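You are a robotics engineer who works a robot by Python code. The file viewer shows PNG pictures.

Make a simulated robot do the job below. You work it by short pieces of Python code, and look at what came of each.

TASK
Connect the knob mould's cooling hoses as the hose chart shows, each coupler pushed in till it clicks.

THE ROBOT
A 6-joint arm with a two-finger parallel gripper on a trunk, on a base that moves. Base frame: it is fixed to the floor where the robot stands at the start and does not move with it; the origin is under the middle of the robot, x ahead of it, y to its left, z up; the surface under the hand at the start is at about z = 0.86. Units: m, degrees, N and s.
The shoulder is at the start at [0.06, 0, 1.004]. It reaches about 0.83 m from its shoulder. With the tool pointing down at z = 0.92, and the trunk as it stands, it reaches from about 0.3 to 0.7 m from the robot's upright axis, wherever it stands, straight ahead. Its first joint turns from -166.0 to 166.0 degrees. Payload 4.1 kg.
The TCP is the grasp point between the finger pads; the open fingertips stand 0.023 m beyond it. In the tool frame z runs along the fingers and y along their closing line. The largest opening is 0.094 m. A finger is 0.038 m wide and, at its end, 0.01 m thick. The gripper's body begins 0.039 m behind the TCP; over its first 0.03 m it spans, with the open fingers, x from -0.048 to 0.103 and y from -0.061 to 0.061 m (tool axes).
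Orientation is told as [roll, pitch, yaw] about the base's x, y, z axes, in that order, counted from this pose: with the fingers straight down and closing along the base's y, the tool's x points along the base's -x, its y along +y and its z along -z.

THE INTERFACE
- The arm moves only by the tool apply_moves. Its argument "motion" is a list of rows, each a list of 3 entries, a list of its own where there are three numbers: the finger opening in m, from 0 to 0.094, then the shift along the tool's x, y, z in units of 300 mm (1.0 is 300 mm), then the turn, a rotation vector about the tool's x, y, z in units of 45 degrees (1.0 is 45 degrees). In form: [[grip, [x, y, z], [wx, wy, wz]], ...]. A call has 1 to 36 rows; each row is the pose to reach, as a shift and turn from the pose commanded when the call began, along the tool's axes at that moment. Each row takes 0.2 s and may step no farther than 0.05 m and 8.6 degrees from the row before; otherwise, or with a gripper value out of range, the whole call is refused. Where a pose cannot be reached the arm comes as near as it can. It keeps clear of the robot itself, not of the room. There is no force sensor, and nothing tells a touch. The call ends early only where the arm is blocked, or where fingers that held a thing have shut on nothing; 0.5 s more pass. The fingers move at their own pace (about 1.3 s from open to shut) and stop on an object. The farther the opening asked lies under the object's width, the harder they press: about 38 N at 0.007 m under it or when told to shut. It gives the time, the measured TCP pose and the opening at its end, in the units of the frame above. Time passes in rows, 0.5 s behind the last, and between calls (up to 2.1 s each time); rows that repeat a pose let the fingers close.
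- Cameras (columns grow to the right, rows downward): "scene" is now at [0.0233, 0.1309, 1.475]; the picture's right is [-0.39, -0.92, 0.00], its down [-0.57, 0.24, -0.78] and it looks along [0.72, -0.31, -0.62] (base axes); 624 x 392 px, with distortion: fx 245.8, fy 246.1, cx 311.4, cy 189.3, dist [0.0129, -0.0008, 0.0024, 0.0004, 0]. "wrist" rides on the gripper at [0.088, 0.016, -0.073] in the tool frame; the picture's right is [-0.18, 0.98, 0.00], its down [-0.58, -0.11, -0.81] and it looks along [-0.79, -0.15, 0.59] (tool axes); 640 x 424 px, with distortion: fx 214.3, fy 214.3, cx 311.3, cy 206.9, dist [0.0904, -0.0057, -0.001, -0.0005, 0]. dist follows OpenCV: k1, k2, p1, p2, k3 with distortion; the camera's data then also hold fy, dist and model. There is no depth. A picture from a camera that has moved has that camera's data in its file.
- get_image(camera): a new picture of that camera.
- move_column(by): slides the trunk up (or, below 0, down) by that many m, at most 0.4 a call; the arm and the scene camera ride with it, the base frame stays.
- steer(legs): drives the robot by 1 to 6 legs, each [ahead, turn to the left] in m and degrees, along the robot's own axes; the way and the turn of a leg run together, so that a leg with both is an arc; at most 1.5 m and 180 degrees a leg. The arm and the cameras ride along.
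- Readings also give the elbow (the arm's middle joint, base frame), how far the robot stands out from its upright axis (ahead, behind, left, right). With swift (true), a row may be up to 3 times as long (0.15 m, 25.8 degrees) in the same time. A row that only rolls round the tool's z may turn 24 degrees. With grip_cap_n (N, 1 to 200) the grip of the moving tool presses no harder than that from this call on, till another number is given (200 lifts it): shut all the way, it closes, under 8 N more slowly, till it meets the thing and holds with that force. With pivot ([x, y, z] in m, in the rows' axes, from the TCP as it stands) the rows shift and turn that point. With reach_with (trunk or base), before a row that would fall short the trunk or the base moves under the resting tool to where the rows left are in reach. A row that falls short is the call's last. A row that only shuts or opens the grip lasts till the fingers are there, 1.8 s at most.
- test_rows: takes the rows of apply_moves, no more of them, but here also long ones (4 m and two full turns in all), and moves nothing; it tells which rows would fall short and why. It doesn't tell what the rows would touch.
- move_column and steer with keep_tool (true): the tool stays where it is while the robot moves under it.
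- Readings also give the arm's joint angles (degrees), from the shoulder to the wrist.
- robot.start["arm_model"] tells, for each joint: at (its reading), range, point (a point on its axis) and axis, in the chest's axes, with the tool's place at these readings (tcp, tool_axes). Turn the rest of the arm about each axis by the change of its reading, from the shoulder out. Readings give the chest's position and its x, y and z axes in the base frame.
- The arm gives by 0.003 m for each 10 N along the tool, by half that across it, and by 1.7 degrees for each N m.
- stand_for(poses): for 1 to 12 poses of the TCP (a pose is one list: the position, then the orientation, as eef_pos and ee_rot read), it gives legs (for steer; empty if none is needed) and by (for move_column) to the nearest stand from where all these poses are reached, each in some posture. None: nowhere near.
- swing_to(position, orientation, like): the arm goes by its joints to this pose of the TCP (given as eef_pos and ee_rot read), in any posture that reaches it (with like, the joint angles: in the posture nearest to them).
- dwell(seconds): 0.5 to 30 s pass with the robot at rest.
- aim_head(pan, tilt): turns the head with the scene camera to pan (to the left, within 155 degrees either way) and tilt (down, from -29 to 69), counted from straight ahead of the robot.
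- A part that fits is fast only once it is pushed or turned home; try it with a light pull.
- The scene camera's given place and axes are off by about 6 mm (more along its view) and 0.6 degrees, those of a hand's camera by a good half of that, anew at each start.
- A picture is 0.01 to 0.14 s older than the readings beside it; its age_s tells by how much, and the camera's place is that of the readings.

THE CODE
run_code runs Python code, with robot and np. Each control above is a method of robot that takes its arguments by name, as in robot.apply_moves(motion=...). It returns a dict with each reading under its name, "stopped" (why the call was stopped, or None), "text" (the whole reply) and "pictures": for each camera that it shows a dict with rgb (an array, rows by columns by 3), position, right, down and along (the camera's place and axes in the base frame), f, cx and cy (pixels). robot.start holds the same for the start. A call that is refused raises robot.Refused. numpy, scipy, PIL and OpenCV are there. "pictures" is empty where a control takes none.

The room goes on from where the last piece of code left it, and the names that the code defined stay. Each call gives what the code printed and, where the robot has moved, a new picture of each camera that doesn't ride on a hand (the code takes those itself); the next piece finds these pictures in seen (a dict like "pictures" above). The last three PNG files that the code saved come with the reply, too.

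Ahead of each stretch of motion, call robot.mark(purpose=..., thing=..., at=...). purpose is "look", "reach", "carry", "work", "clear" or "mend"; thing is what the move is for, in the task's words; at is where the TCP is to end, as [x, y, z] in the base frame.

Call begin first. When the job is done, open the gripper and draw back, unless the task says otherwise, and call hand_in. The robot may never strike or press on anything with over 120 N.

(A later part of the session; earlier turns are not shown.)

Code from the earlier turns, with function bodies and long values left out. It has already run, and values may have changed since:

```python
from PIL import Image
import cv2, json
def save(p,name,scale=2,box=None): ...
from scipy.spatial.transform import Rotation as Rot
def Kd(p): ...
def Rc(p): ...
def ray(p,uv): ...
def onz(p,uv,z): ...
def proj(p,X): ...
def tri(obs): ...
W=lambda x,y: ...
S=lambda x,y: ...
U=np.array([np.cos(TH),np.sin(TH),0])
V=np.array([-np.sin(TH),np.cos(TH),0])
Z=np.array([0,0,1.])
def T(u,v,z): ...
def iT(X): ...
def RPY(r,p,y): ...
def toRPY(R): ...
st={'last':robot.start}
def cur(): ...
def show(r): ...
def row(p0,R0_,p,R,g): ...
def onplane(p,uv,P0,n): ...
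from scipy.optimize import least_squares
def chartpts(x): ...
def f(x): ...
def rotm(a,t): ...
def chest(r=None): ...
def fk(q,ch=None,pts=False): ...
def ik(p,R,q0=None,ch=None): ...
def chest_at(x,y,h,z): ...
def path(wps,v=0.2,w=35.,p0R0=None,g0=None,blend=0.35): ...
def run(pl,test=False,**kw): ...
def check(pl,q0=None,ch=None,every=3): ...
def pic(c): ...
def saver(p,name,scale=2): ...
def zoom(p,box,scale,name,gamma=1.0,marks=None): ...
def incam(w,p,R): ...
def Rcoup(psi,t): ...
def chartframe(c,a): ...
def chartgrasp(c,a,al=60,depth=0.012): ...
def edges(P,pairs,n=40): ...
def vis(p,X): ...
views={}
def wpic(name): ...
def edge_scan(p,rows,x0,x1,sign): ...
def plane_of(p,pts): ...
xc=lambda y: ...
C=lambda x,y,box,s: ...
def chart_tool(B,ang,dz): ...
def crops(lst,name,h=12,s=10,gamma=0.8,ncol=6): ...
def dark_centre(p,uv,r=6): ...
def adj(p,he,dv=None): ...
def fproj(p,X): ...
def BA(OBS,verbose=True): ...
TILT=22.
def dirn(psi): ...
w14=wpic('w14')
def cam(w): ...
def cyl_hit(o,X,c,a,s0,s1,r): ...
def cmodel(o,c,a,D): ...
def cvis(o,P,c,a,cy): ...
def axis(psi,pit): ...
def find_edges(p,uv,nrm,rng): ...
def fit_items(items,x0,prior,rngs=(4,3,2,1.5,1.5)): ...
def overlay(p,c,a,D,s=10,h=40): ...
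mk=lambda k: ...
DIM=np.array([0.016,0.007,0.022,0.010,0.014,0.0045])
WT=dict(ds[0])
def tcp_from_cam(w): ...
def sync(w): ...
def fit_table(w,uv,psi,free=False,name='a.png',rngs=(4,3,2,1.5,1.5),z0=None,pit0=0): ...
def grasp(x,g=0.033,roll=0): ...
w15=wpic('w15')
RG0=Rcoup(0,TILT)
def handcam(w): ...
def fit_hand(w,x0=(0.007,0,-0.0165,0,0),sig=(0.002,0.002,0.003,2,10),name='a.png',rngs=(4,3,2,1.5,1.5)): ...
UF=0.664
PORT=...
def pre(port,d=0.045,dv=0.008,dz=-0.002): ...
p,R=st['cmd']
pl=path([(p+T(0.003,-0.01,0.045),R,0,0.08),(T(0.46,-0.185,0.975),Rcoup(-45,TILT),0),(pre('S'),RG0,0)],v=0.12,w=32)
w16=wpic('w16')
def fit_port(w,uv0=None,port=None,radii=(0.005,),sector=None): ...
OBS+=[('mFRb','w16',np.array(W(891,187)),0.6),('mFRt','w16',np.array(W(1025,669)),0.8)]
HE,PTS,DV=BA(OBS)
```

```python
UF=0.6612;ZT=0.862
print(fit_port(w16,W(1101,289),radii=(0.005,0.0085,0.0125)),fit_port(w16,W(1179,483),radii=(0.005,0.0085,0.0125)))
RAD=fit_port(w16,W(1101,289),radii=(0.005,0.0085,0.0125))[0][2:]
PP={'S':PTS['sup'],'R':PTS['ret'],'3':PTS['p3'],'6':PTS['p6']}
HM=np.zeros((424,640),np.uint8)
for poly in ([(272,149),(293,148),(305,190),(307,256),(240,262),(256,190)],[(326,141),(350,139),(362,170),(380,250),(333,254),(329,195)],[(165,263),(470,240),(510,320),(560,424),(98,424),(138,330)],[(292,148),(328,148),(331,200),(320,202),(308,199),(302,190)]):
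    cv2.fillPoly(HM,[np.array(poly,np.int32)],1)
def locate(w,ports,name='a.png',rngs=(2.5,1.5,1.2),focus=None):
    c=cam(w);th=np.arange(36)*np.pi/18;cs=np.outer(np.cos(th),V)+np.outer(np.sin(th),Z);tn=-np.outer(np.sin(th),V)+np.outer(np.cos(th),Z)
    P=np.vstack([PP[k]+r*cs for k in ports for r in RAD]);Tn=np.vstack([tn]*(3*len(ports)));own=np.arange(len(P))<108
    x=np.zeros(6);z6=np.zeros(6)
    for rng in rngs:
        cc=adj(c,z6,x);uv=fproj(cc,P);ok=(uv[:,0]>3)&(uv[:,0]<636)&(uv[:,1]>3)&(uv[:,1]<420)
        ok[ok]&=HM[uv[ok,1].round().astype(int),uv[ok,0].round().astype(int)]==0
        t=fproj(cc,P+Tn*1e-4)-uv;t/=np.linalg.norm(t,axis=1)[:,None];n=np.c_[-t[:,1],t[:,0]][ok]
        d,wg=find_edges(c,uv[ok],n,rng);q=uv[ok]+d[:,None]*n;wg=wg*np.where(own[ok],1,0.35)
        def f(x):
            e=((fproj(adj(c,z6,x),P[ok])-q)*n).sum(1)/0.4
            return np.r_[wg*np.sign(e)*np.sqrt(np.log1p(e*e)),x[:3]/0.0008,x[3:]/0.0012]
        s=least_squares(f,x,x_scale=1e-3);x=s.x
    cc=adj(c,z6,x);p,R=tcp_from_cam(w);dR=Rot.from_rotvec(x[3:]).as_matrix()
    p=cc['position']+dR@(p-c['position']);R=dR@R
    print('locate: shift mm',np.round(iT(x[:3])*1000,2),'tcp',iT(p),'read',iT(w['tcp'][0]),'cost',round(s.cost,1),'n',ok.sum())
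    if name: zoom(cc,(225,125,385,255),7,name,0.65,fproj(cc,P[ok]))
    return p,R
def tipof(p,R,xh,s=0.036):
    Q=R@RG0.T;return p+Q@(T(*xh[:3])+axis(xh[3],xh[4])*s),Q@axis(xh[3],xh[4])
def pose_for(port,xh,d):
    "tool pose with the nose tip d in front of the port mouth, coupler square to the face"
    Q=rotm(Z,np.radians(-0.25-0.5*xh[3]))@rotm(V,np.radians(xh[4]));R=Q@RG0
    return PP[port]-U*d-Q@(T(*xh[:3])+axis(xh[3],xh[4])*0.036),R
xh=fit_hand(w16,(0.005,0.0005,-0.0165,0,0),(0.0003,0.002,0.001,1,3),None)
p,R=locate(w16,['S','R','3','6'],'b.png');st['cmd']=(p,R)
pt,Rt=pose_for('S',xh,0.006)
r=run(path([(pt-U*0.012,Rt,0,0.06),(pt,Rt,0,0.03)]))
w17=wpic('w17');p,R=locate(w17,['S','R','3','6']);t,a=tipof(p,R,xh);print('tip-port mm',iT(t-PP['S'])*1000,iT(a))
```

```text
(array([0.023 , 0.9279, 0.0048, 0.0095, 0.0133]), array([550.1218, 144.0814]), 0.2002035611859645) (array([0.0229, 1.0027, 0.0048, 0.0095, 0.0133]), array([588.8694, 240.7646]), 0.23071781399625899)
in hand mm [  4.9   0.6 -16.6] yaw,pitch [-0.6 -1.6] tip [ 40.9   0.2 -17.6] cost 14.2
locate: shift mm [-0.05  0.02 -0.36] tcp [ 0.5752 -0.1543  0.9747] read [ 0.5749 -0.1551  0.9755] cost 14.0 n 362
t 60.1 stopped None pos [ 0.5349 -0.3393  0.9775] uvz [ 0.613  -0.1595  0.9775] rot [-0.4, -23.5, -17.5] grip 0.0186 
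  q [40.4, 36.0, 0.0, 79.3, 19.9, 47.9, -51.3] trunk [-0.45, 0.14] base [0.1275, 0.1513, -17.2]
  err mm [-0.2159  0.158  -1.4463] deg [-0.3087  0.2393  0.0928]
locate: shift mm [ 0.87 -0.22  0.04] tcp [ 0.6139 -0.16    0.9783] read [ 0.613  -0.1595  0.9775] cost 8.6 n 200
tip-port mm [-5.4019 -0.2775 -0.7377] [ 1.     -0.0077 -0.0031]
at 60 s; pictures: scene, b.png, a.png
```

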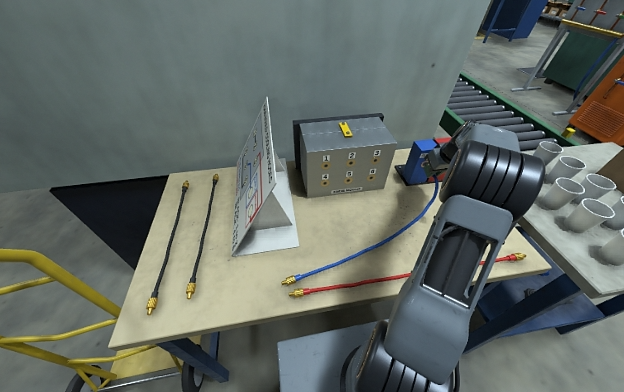

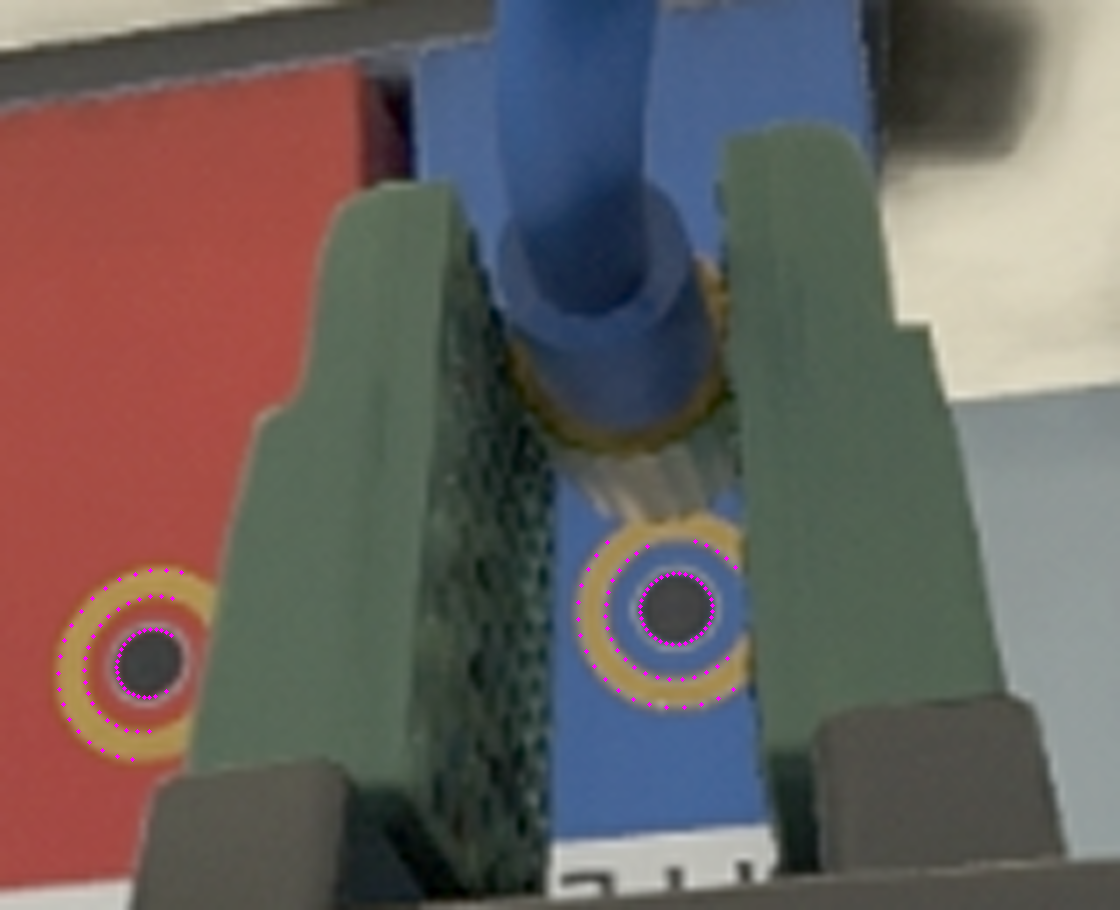

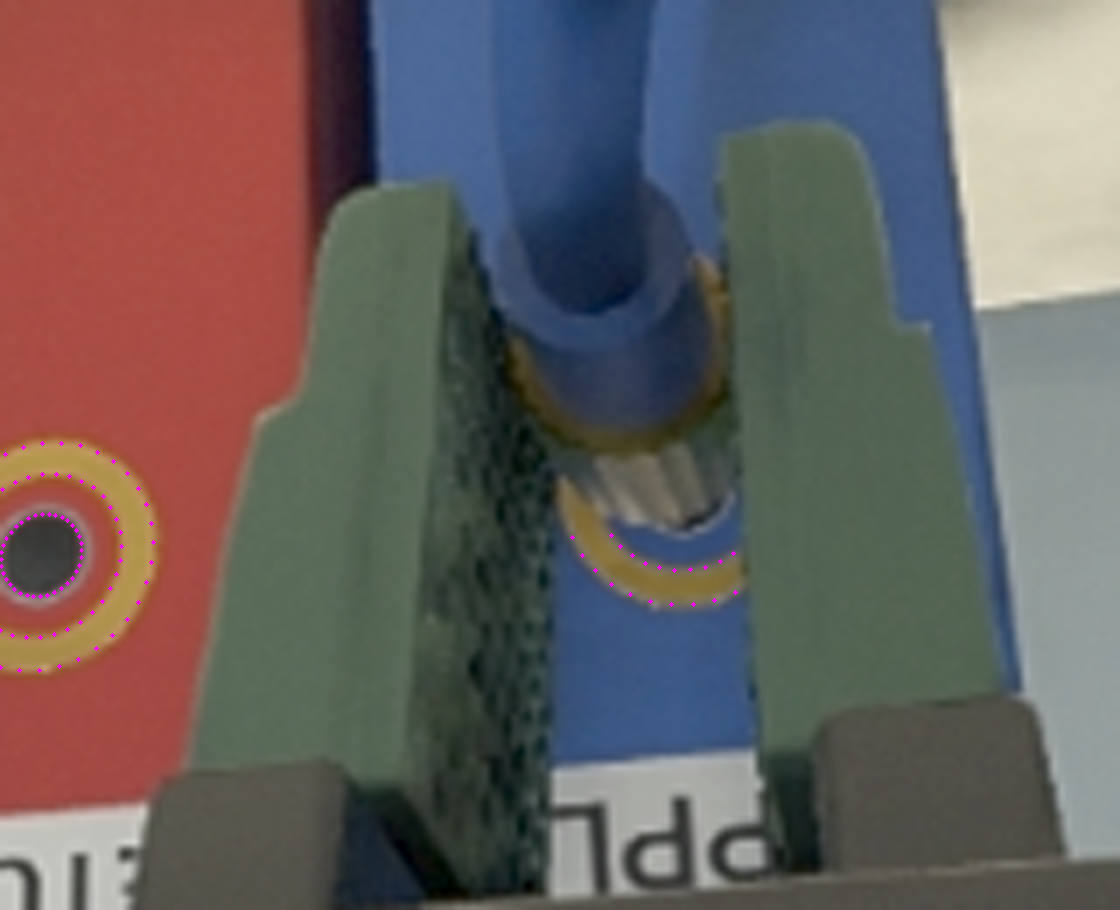

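```python
st['cmd']=(p,R)
robot.mark(purpose='work',thing='blue hose coupler into SUPPLY',at=pose_for('S',xh,-0.014)[0].tolist())
cnt=[17]
def look(port,others,xh,name='a.png'):
    cnt[0]+=1;w=wpic('w%d'%cnt[0]);st['w']=w;p,R=locate(w,[port]+list(others),name);t,a=tipof(p,R,xh)
    print('tip-port mm',np.round(iT(t-PP[port])*1000,2),'axis',iT(a),'lag mm',np.round(iT(st['cmd'][0]-p)*1000,2) if st.get('cmd') else None);return p,R
r=run(path([(*pose_for('S',xh,0.002),0),(*pose_for('S',xh,-0.006),0)],v=0.02))
p,R=look('S','R36',xh)
```

```text
t 61.5 stopped None pos [ 0.5448 -0.3414  0.9787] uvz [ 0.6231 -0.1585  0.9787] rot [0.2, -23.4, -18.0] grip 0.0186 
  q [39.8, 37.6, 0.0, 76.6, 19.6, 49.0, -49.7] trunk [-0.45, 0.14] base [0.1275, 0.1513, -17.2]
  err mm [-2.1479  1.1849 -0.2463] deg [ 0.2465  0.167  -0.1674]
locate: shift mm [0.47 0.06 1.53] tcp [ 0.6238 -0.1595  0.9781] read [ 0.6231 -0.1585  0.9787] cost 9.8 n 149
tip-port mm [ 4.47  0.16 -1.01] axis [ 0.9999 -0.0121 -0.004 ] lag mm [ 1.47 -0.21  0.85]
at 62 s; pictures: scene, a.png
```

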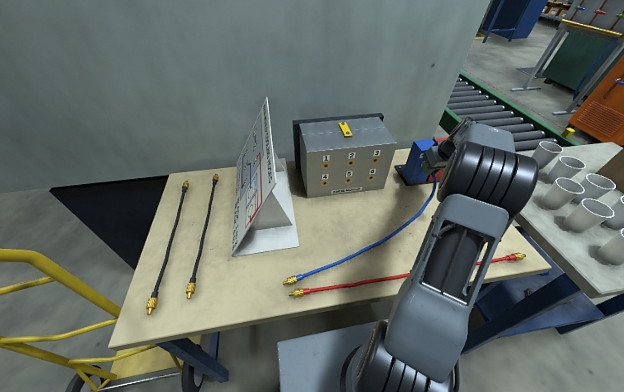

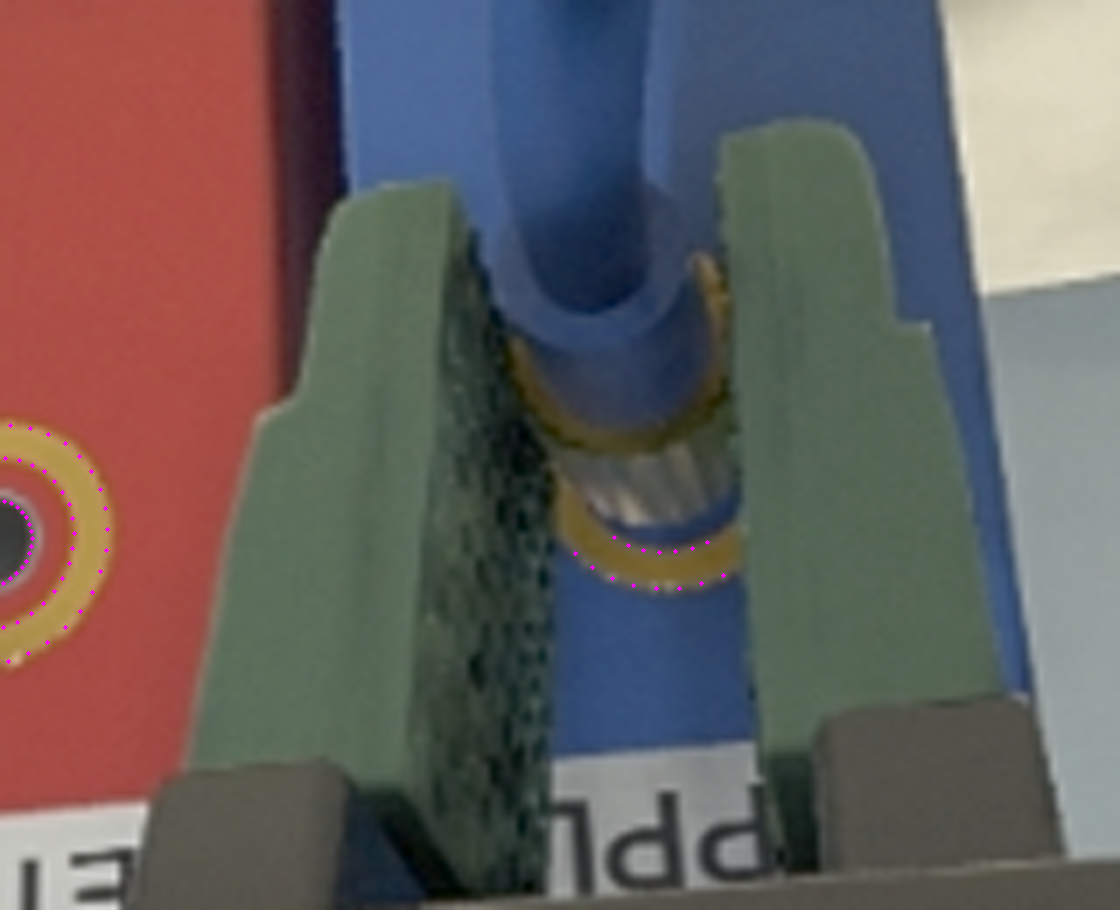

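```python
r=run(path([(*pose_for('S',xh,-0.015),0)],v=0.015));print(r['text'][:200])
p,R=look('S','R36',xh)
```

```text
t 63.1 stopped None pos [ 0.5493 -0.3452  0.9781] uvz [ 0.6285 -0.1608  0.9781] rot [0.3, -23.2, -18.0] grip 0.0186 
  q [39.3, 38.7, 0.0, 74.7, 18.9, 49.9, -48.7] trunk [-0.45, 0.14] base [0.1274, 0.1513, -17.3]
  err mm [-5.7017 -1.0576 -0.8463] deg [ 0.3954  0.3291 -0.128 ]
time: 63.1
eef_pos: [0.5493, -0.3452, 0.9781]
ee_rot: [0.3, -23.2, -18.0]
grip_width: 0.0186
joint angles: [39.3, 38.7, 0.0, 74.7, 18.9, 49.9, -48.7]
elbow: [0.3074, -0.0559, 1.2413]
joints allow a tu
locate: shift mm [-0.15  0.15  0.19] tcp [ 0.6291 -0.1597  0.9782] read [ 0.6285 -0.1608  0.9781] cost 5.1 n 126
tip-port mm [ 9.73  0.02 -1.14] axis [ 0.9999 -0.0121 -0.0084] lag mm [ 5.13 -0.03  0.8 ]
at 63 s; pictures: scene, a.png
```

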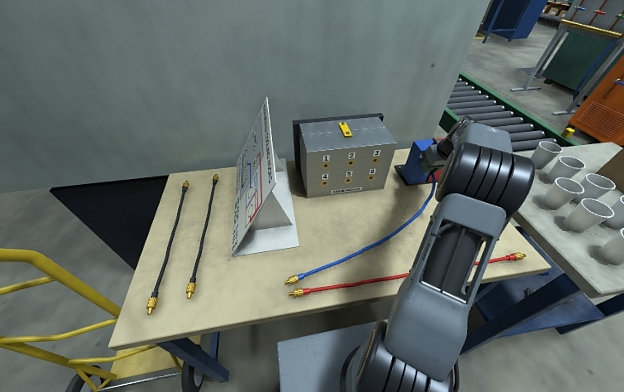

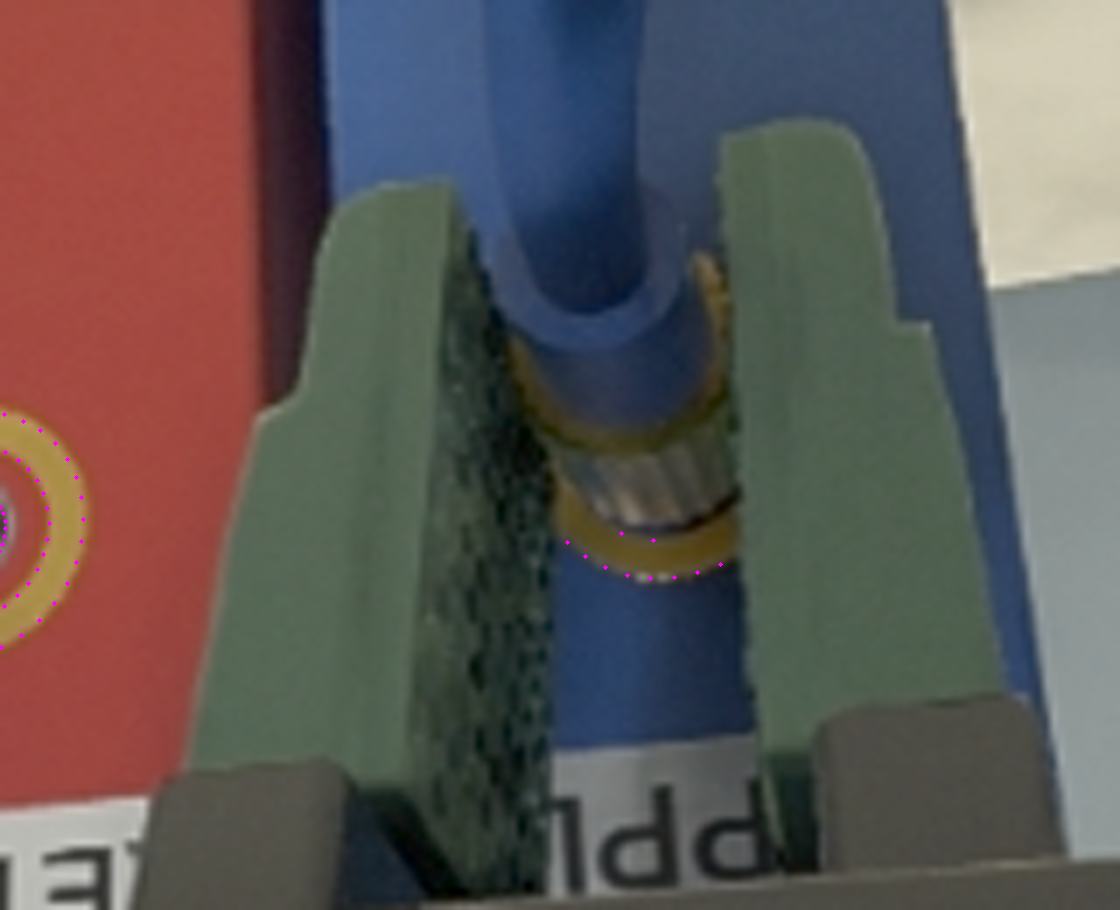

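```python
r=run(path([(*pose_for('S',xh,-0.018),0)],v=0.01))
p,R=look('S','R36',xh)
```

```text
t 64.0 stopped None pos [ 0.5499 -0.3457  0.98  ] uvz [ 0.6293 -0.161   0.98  ] rot [0.2, -22.9, -18.0] grip 0.0186 
  q [39.2, 39.0, 0.0, 74.2, 18.6, 50.2, -48.2] trunk [-0.45, 0.14] base [0.1275, 0.1513, -17.2]
  err mm [-7.9776 -1.3502  1.0537] deg [ 0.4004  0.6427 -0.1682]
locate: shift mm [-0.85 -0.48 -0.12] tcp [ 0.63   -0.1596  0.9783] read [ 0.6293 -0.161   0.98  ] cost 5.7 n 122
tip-port mm [10.57 -0.01 -1.17] axis [ 0.9998 -0.0141 -0.0126] lag mm [ 7.22 -0.11  0.65]
at 64 s; pictures: scene, a.png
```

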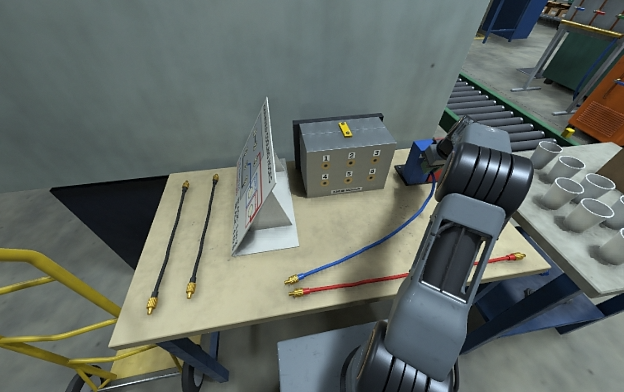

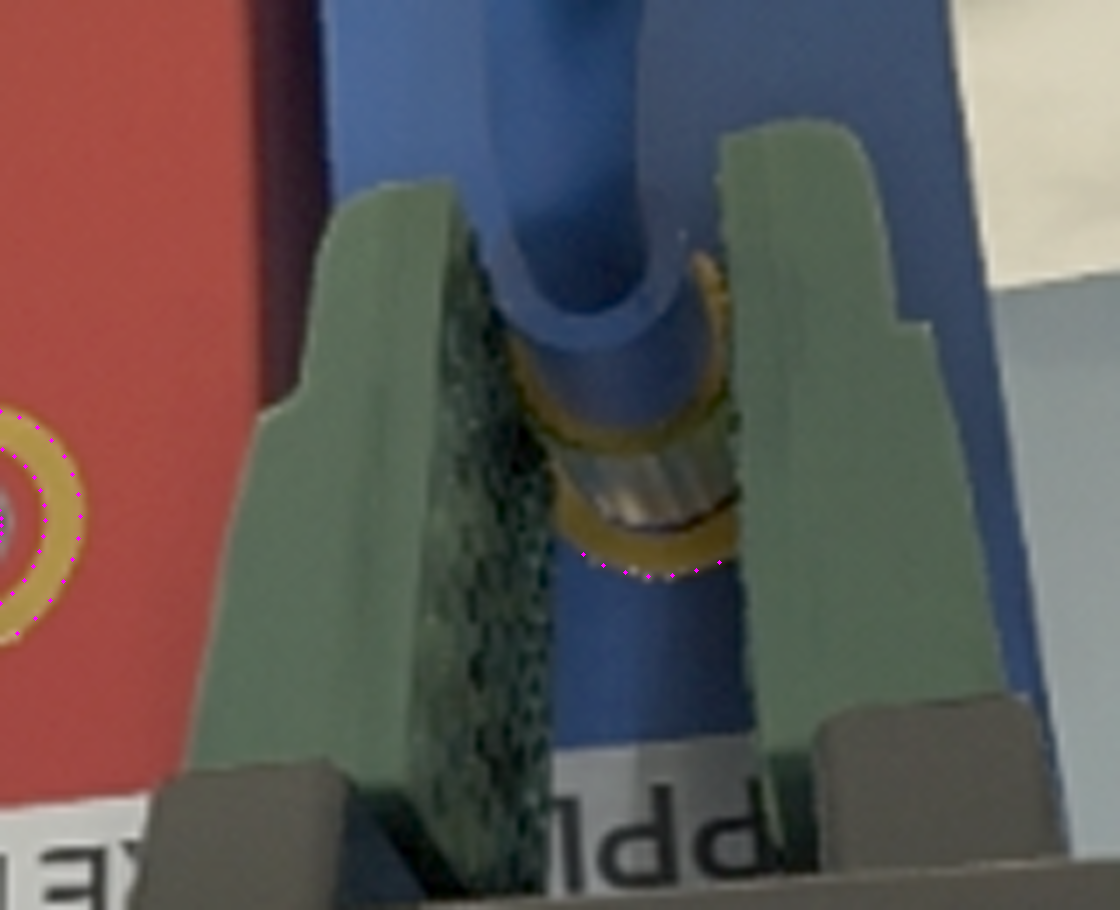

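```python
r=run(path([(*pose_for('S',xh,-0.021),0)],v=0.01))
p,R=look('S','R36',xh)
def strip(names,name='b.png',box=(290,140,340,215),s=8): Image.fromarray(np.hstack([zoom(views[n],box,s,None,0.55) for n in names])).save(name)
strip(['w18','w19','w20','w21'])
```

```text
t 64.9 stopped None pos [ 0.5554 -0.346   0.9788] uvz [ 0.6346 -0.1597  0.9788] rot [0.2, -23.1, -18.1] grip 0.0186 
  q [39.0, 39.5, 0.0, 73.4, 18.5, 50.3, -47.9] trunk [-0.45, 0.14] base [0.1275, 0.1512, -17.2]
  err mm [-5.6491  0.0454 -0.1463] deg [ 0.3392  0.4521 -0.2679]
locate: shift mm [-0.01  0.3  -0.85] tcp [ 0.634  -0.1598  0.9782] read [ 0.6346 -0.1597  0.9788] cost 4.9 n 115
tip-port mm [14.58 -0.15 -1.19] axis [ 0.9999 -0.0132 -0.0107] lag mm [6.25 0.06 0.75]
at 65 s; pictures: scene, a.png, b.png
```

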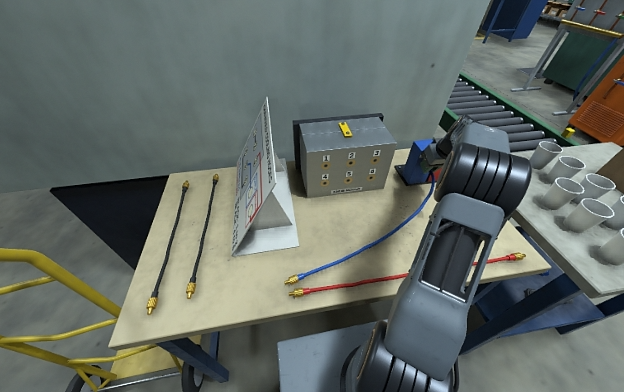

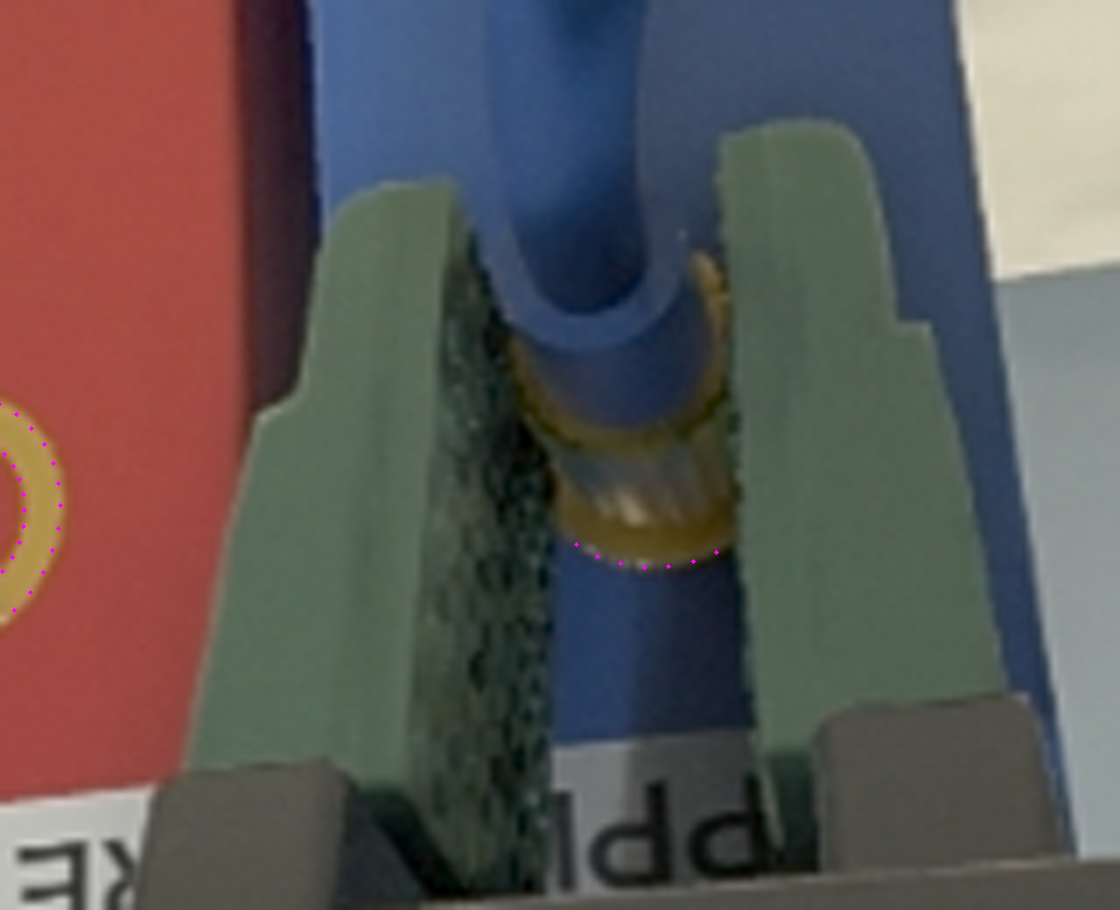

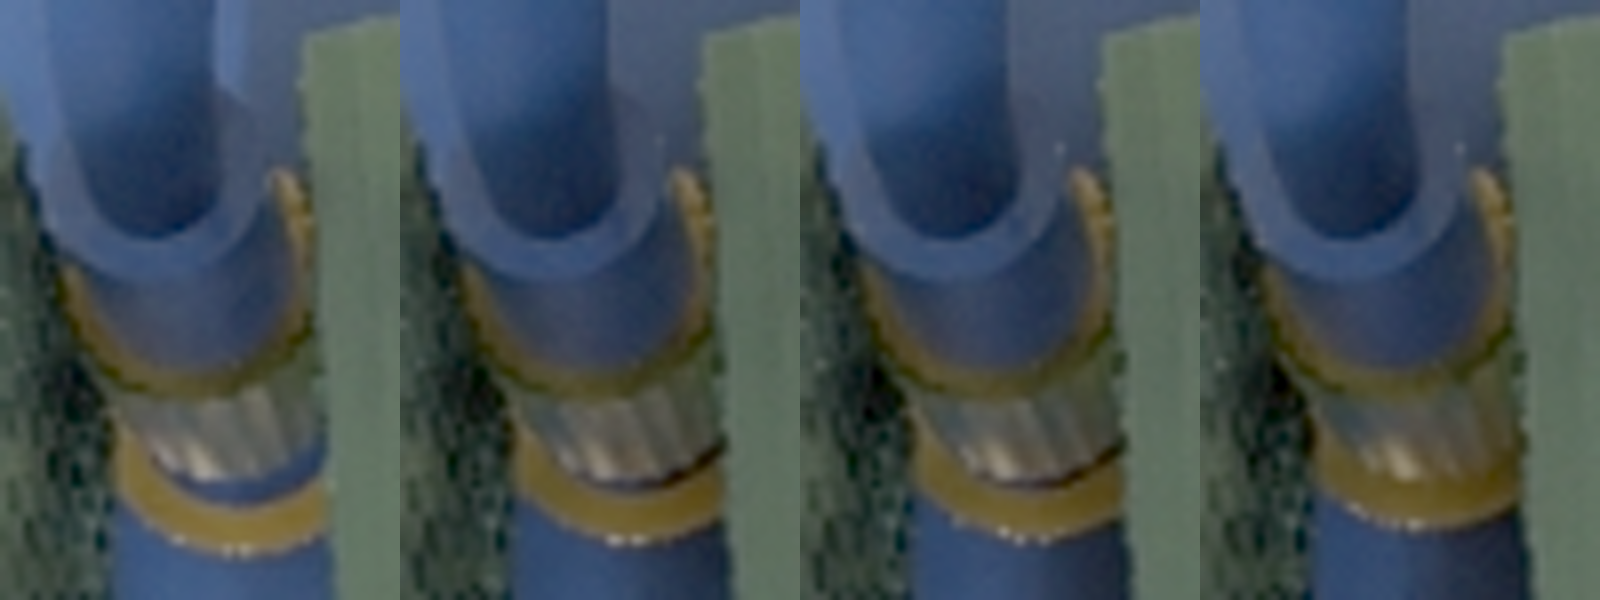

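```python
r=run(path([(*pose_for('S',xh,-0.0115),0)],v=0.02))
p,R=look('S','R36',xh)
strip(['w19','w20','w21','w22'])
```

```text
t 66.2 stopped None pos [ 0.5552 -0.3458  0.9786] uvz [ 0.6343 -0.1595  0.9786] rot [-0.1, -23.9, -18.1] grip 0.0186 
  q [39.3, 38.6, 0.0, 74.9, 19.4, 49.0, -49.0] trunk [-0.45, 0.14] base [0.1277, 0.1512, -17.2]
  err mm [ 3.5993  0.1747 -0.3463] deg [-0.1688 -0.2244 -0.3875]
locate: shift mm [ 0.1  -0.19 -0.37] tcp [ 0.634  -0.1596  0.9779] read [ 0.6343 -0.1595  0.9786] cost 4.1 n 115
tip-port mm [14.82 -0.21 -0.85] axis [ 0.9998 -0.0166  0.0052] lag mm [-3.23 -0.1   1.07]
at 66 s; pictures: scene, a.png, b.png
```

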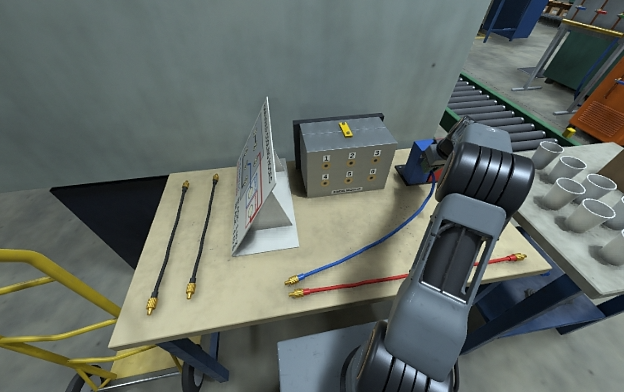

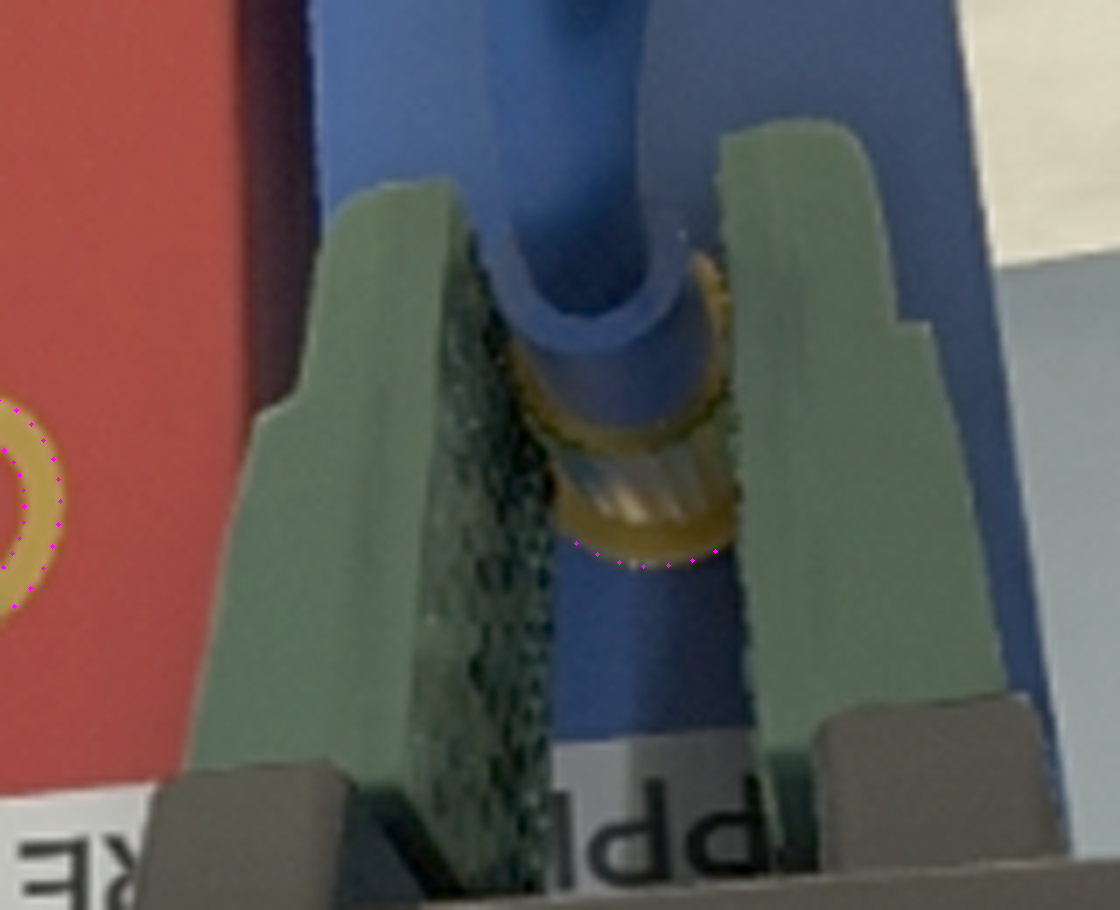

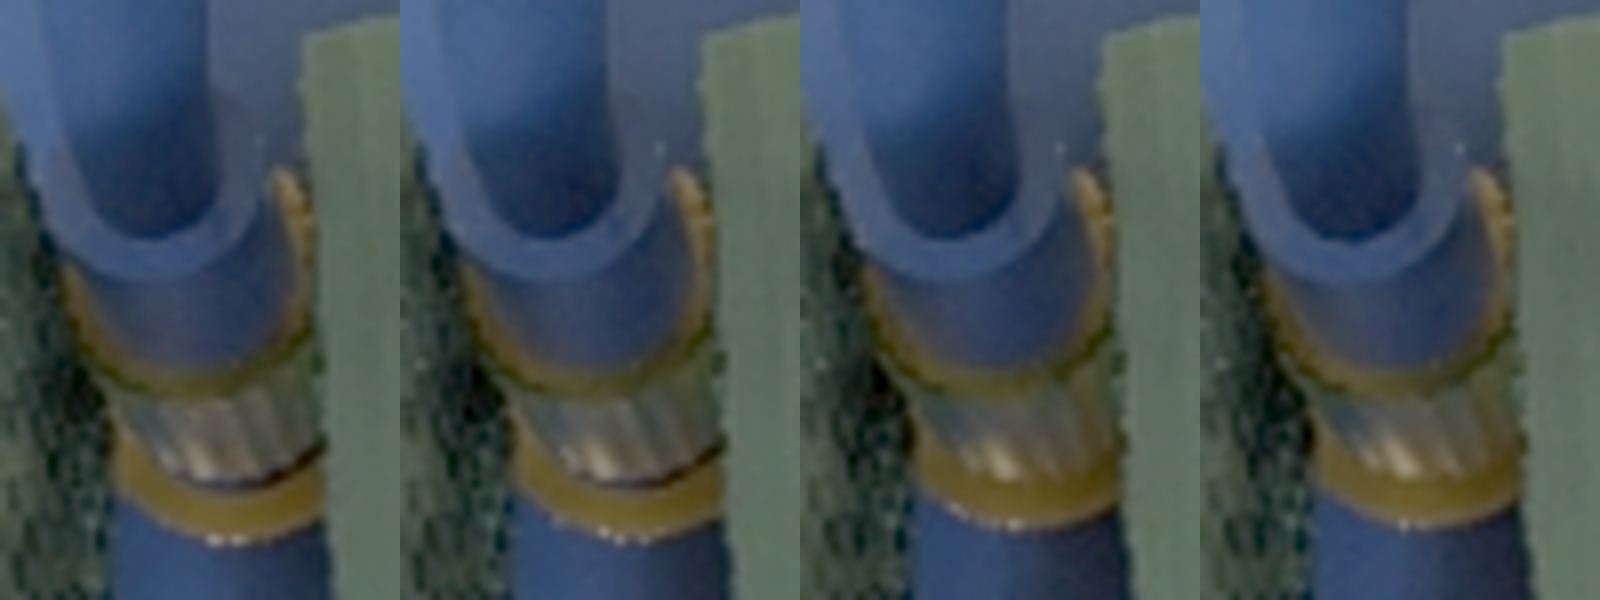

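```python
def release(port,xh,depth=0.0145,g=0.036):
    p,R=pose_for(port,xh,-depth)
    robot.mark(purpose='clear',thing='coupler in port '+port,at=(p+T(-0.03,0,0.05)).tolist())
    r=run([(p,R,0.0),(p,R,g)])
    return p,R
print(iT(onz(cam(w14),W(587,357),0.872)))
p,R=release('S',xh)
robot.mark(purpose='reach',thing='red hose coupler',at=T(0.343,-0.28,0.888).tolist())
pl=path([(p+T(-0.03,0,0.045),R,0.036,0.09),(T(0.46,-0.22,1.01),Rcoup(-50,TILT),0.036),(T(0.343,-0.262,0.945),Rcoup(-90,TILT),0.036)],v=0.18,w=38)
check(pl);r=run(pl)
w=wpic('r1');save(w,'w.png')
```

```text
[ 0.3416 -0.2927  0.872 ]
t 67.1 stopped None pos [ 0.5532 -0.345   0.9792] uvz [ 0.6322 -0.1594  0.9792] rot [-0.1, -23.9, -18.1] grip 0.0366 
  q [39.1, 38.5, 0.0, 74.9, 19.4, 49.0, -48.8] trunk [-0.45, 0.14] base [0.1274, 0.1513, -17.2]
  err mm [-1.5495  0.325   0.2537] deg [-0.1688 -0.2244 -0.3875]
0 [ 0.6313 -0.1597  0.9826] [ 39.  38.  75.  19.  50. -49.] 0.0
3 [ 0.6003 -0.1626  1.0179] [ 42.  32.  79.  19.  53. -51.] 0.0
6 [ 0.5397 -0.1866  1.0177] [ 46.  25.  90.  13.  45. -30.] 0.0
9 [ 0.4747 -0.2136  1.0098] [51. 20. 98.  3. 40. -7.] 0.0
12 [ 0.4089 -0.2383  0.9816] [ 56.  19. 105.  -8.  35.  18.] 0.0
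15 [ 0.3485 -0.26    0.948 ] [ 61.  21. 108. -19.  32.  42.] 0.0
16 [ 0.343 -0.262  0.945] [ 62.  22. 108. -20.  32.  44.] 0.0
t 71.0 stopped None pos [ 0.2462 -0.3519  0.9442] uvz [ 0.342  -0.2598  0.9442] rot [-0.1, -21.8, -107.9] grip 0.0366 
  q [61.5, 21.7, 0.0, 108.1, -19.8, 32.5, 44.3] trunk [-0.45, 0.14] base [0.1275, 0.1512, -17.2]
  err mm [-1.0116  2.2079 -0.8   ] deg [ 0.2188  0.027  -0.1373]
at 71 s; pictures: scene, w.png
```

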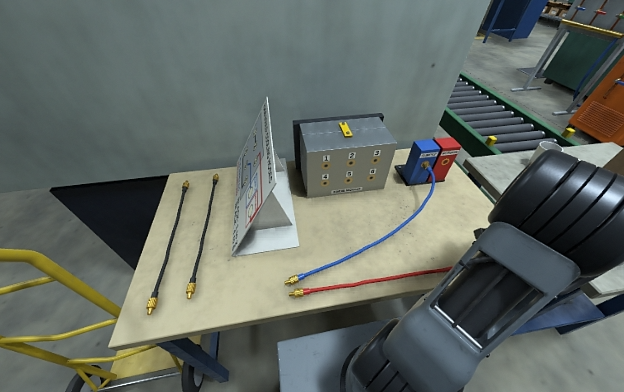

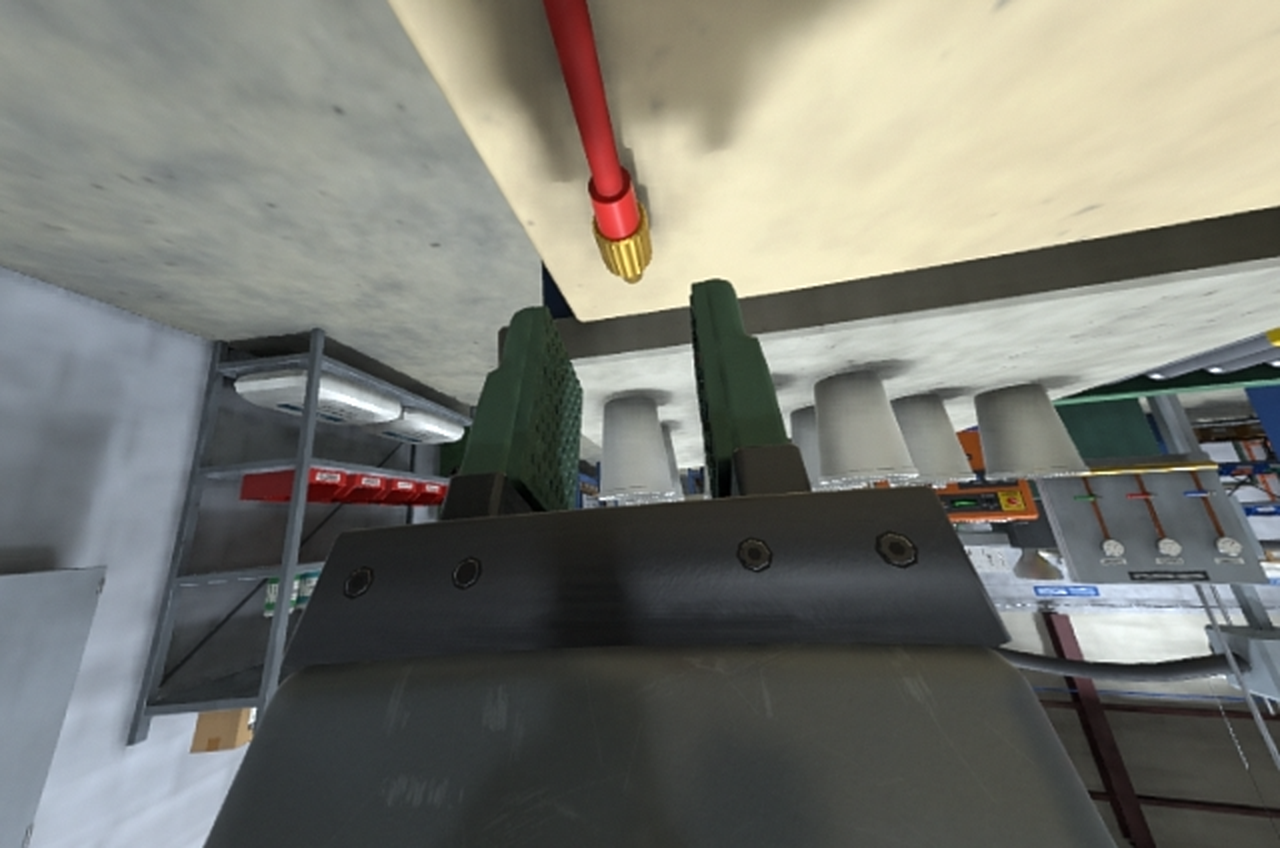

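```python
BACK=0.0045;HG=0.015
x=fit_table(w,W(617,218),-90,name='b.png');x[4]=0
sync(w)
r=grasp(x)
w=wpic('r2');print(iT(tcp_from_cam(w)[0]))
def hand_guess(w,x):
    p=(tcp_from_cam(w)[0]+w['tcp'][0])/2;d=T(*x[:3])-p
    return np.array([d@axis(x[3],x[4]),0.0005,d@axis(x[3],x[4]+90),-0.5,-1.0])
g=hand_guess(w,x);print(g)
xh=fit_hand(w,g,(0.0003,0.002,0.001,1,3))
```

```text
coupler [  0.3425  -0.2811   0.8715 -90.4672  -1.4367] cost 36.6
cmd-cam [-0.9815 -1.3368  1.6938] [-0.1924  0.0192  0.0827] read-cam [-1.9931  0.8711  0.8938]
t 73.5 stopped None pos [ 0.2411 -0.3673  0.8886] uvz [ 0.3418 -0.276   0.8886] rot [-0.1, -21.8, -108.4] grip 0.0185 
  q [62.6, 29.9, 0.0, 106.7, -24.0, 26.1, 48.6] trunk [-0.45, 0.14] base [0.1275, 0.1512, -17.2]
  err mm [-0.6486  0.5472  2.0713] deg [ 0.219   0.0252 -0.1701]
[ 0.3423 -0.2775  0.8886]
[ 0.0043  0.0005 -0.0171 -0.5    -1.    ]
in hand mm [  4.3   0.3 -15.3] yaw,pitch [-0.9 -0.8] tip [ 40.3  -0.2 -15.8] cost 14.2
at 74 s; pictures: scene, b.png, a.png
```

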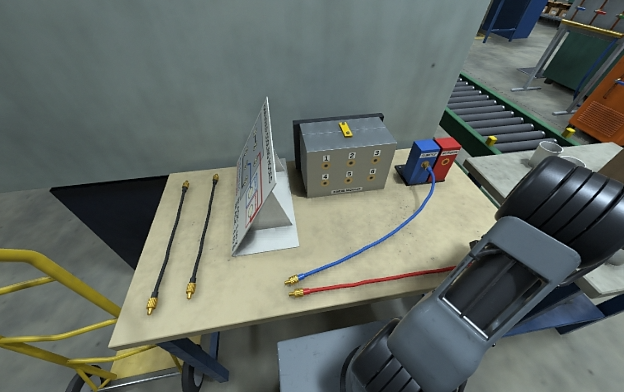

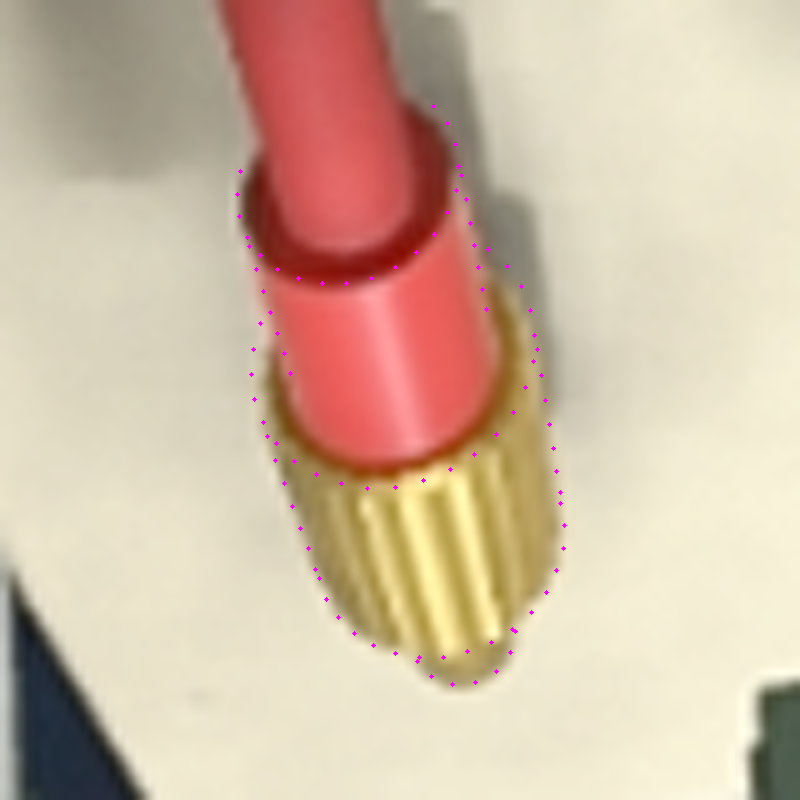

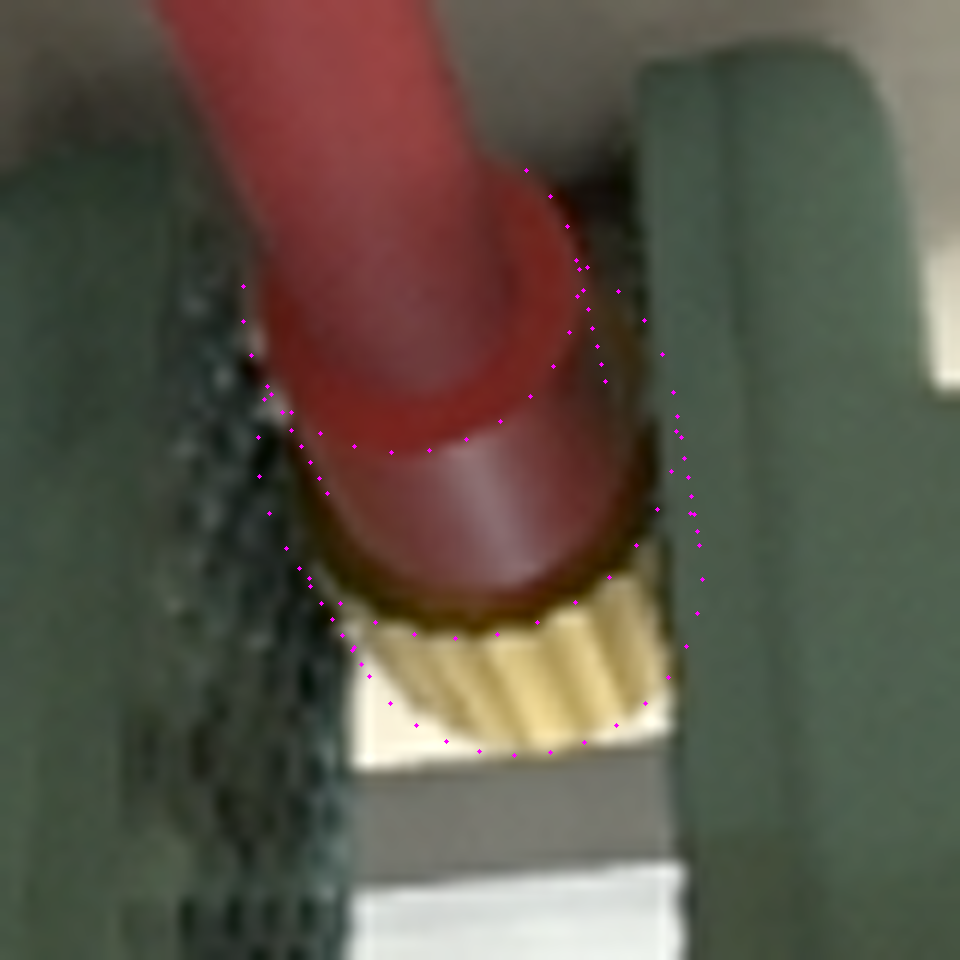

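```python
def mkmask(x0):
    return lambda P,uv:(np.abs(P@V)<0.0080)&~((P@Z<x0[2]+0.001)&(P@U>x0[0]-0.003))
# x: dims(6), blue on table u,v,psi ; red u,v,psi ; z ; blue in hand f,h ; red in hand f,h ; lateral, yaw ; pitches
x0=np.r_[0.016,0.0068,0.022,0.0096,0.014,0.0044, 0.3744,-0.166,-90.2, 0.3425,-0.2811,-90.4, 0.8715, 0.005,-0.0163,0.005,-0.0153,0.0007,0,0,0]
def mp(n): return iT((tcp_from_cam(views[n])[0]+views[n]['tcp'][0])/2)
pb,pr=mp('w15'),mp('r2')
items=[(cam(w14),lambda x:(T(x[6],x[7],x[12]),axis(x[8],0),x[:6]),None),(cam(views['r1']),lambda x:(T(x[9],x[10],x[12]),axis(x[11],0),x[:6]),None),
(handcam(w15),lambda x:(T(x[13],x[17],x[14]),axis(x[18],x[19]),x[:6]),mkmask([0.005,0,-0.016])),(handcam(views['r2']),lambda x:(T(x[15],x[17],x[16]),axis(x[18],x[20]),x[:6]),mkmask([0.005,0,-0.016]))]
prior=lambda x:np.r_[(x[:6]-DIM)/0.0005,(x[13]-(pb[1]-x[7]))/0.001,(x[14]-(x[12]-pb[2]))/0.0006,(x[15]-(pr[1]-x[10]))/0.001,(x[16]-(x[12]-pr[2]))/0.0006,x[18]/1,(x[19]+0.4)/0.5,(x[20]-0.2)/0.5]
x,s=fit_items(items,x0,prior,rngs=(2.5,2,1.5,1.2));print(x,s.cost)
Image.fromarray(np.vstack([np.hstack([overlay(p,*fn(x)) for p,fn,_ in items[i:i+2]]) for i in (0,2)])).save('a.png')
xj=x.copy()
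```

```text
[  0.0153   0.007    0.0215   0.0095   0.0136   0.0043   0.375   -0.1633
 -90.1169   0.3427  -0.2789 -90.4694   0.8732   0.0022  -0.0153   0.0022
  -0.0143   0.0007  -0.281   -0.6549   0.2253] 74.14012729349677
at 74 s; pictures: a.png
```

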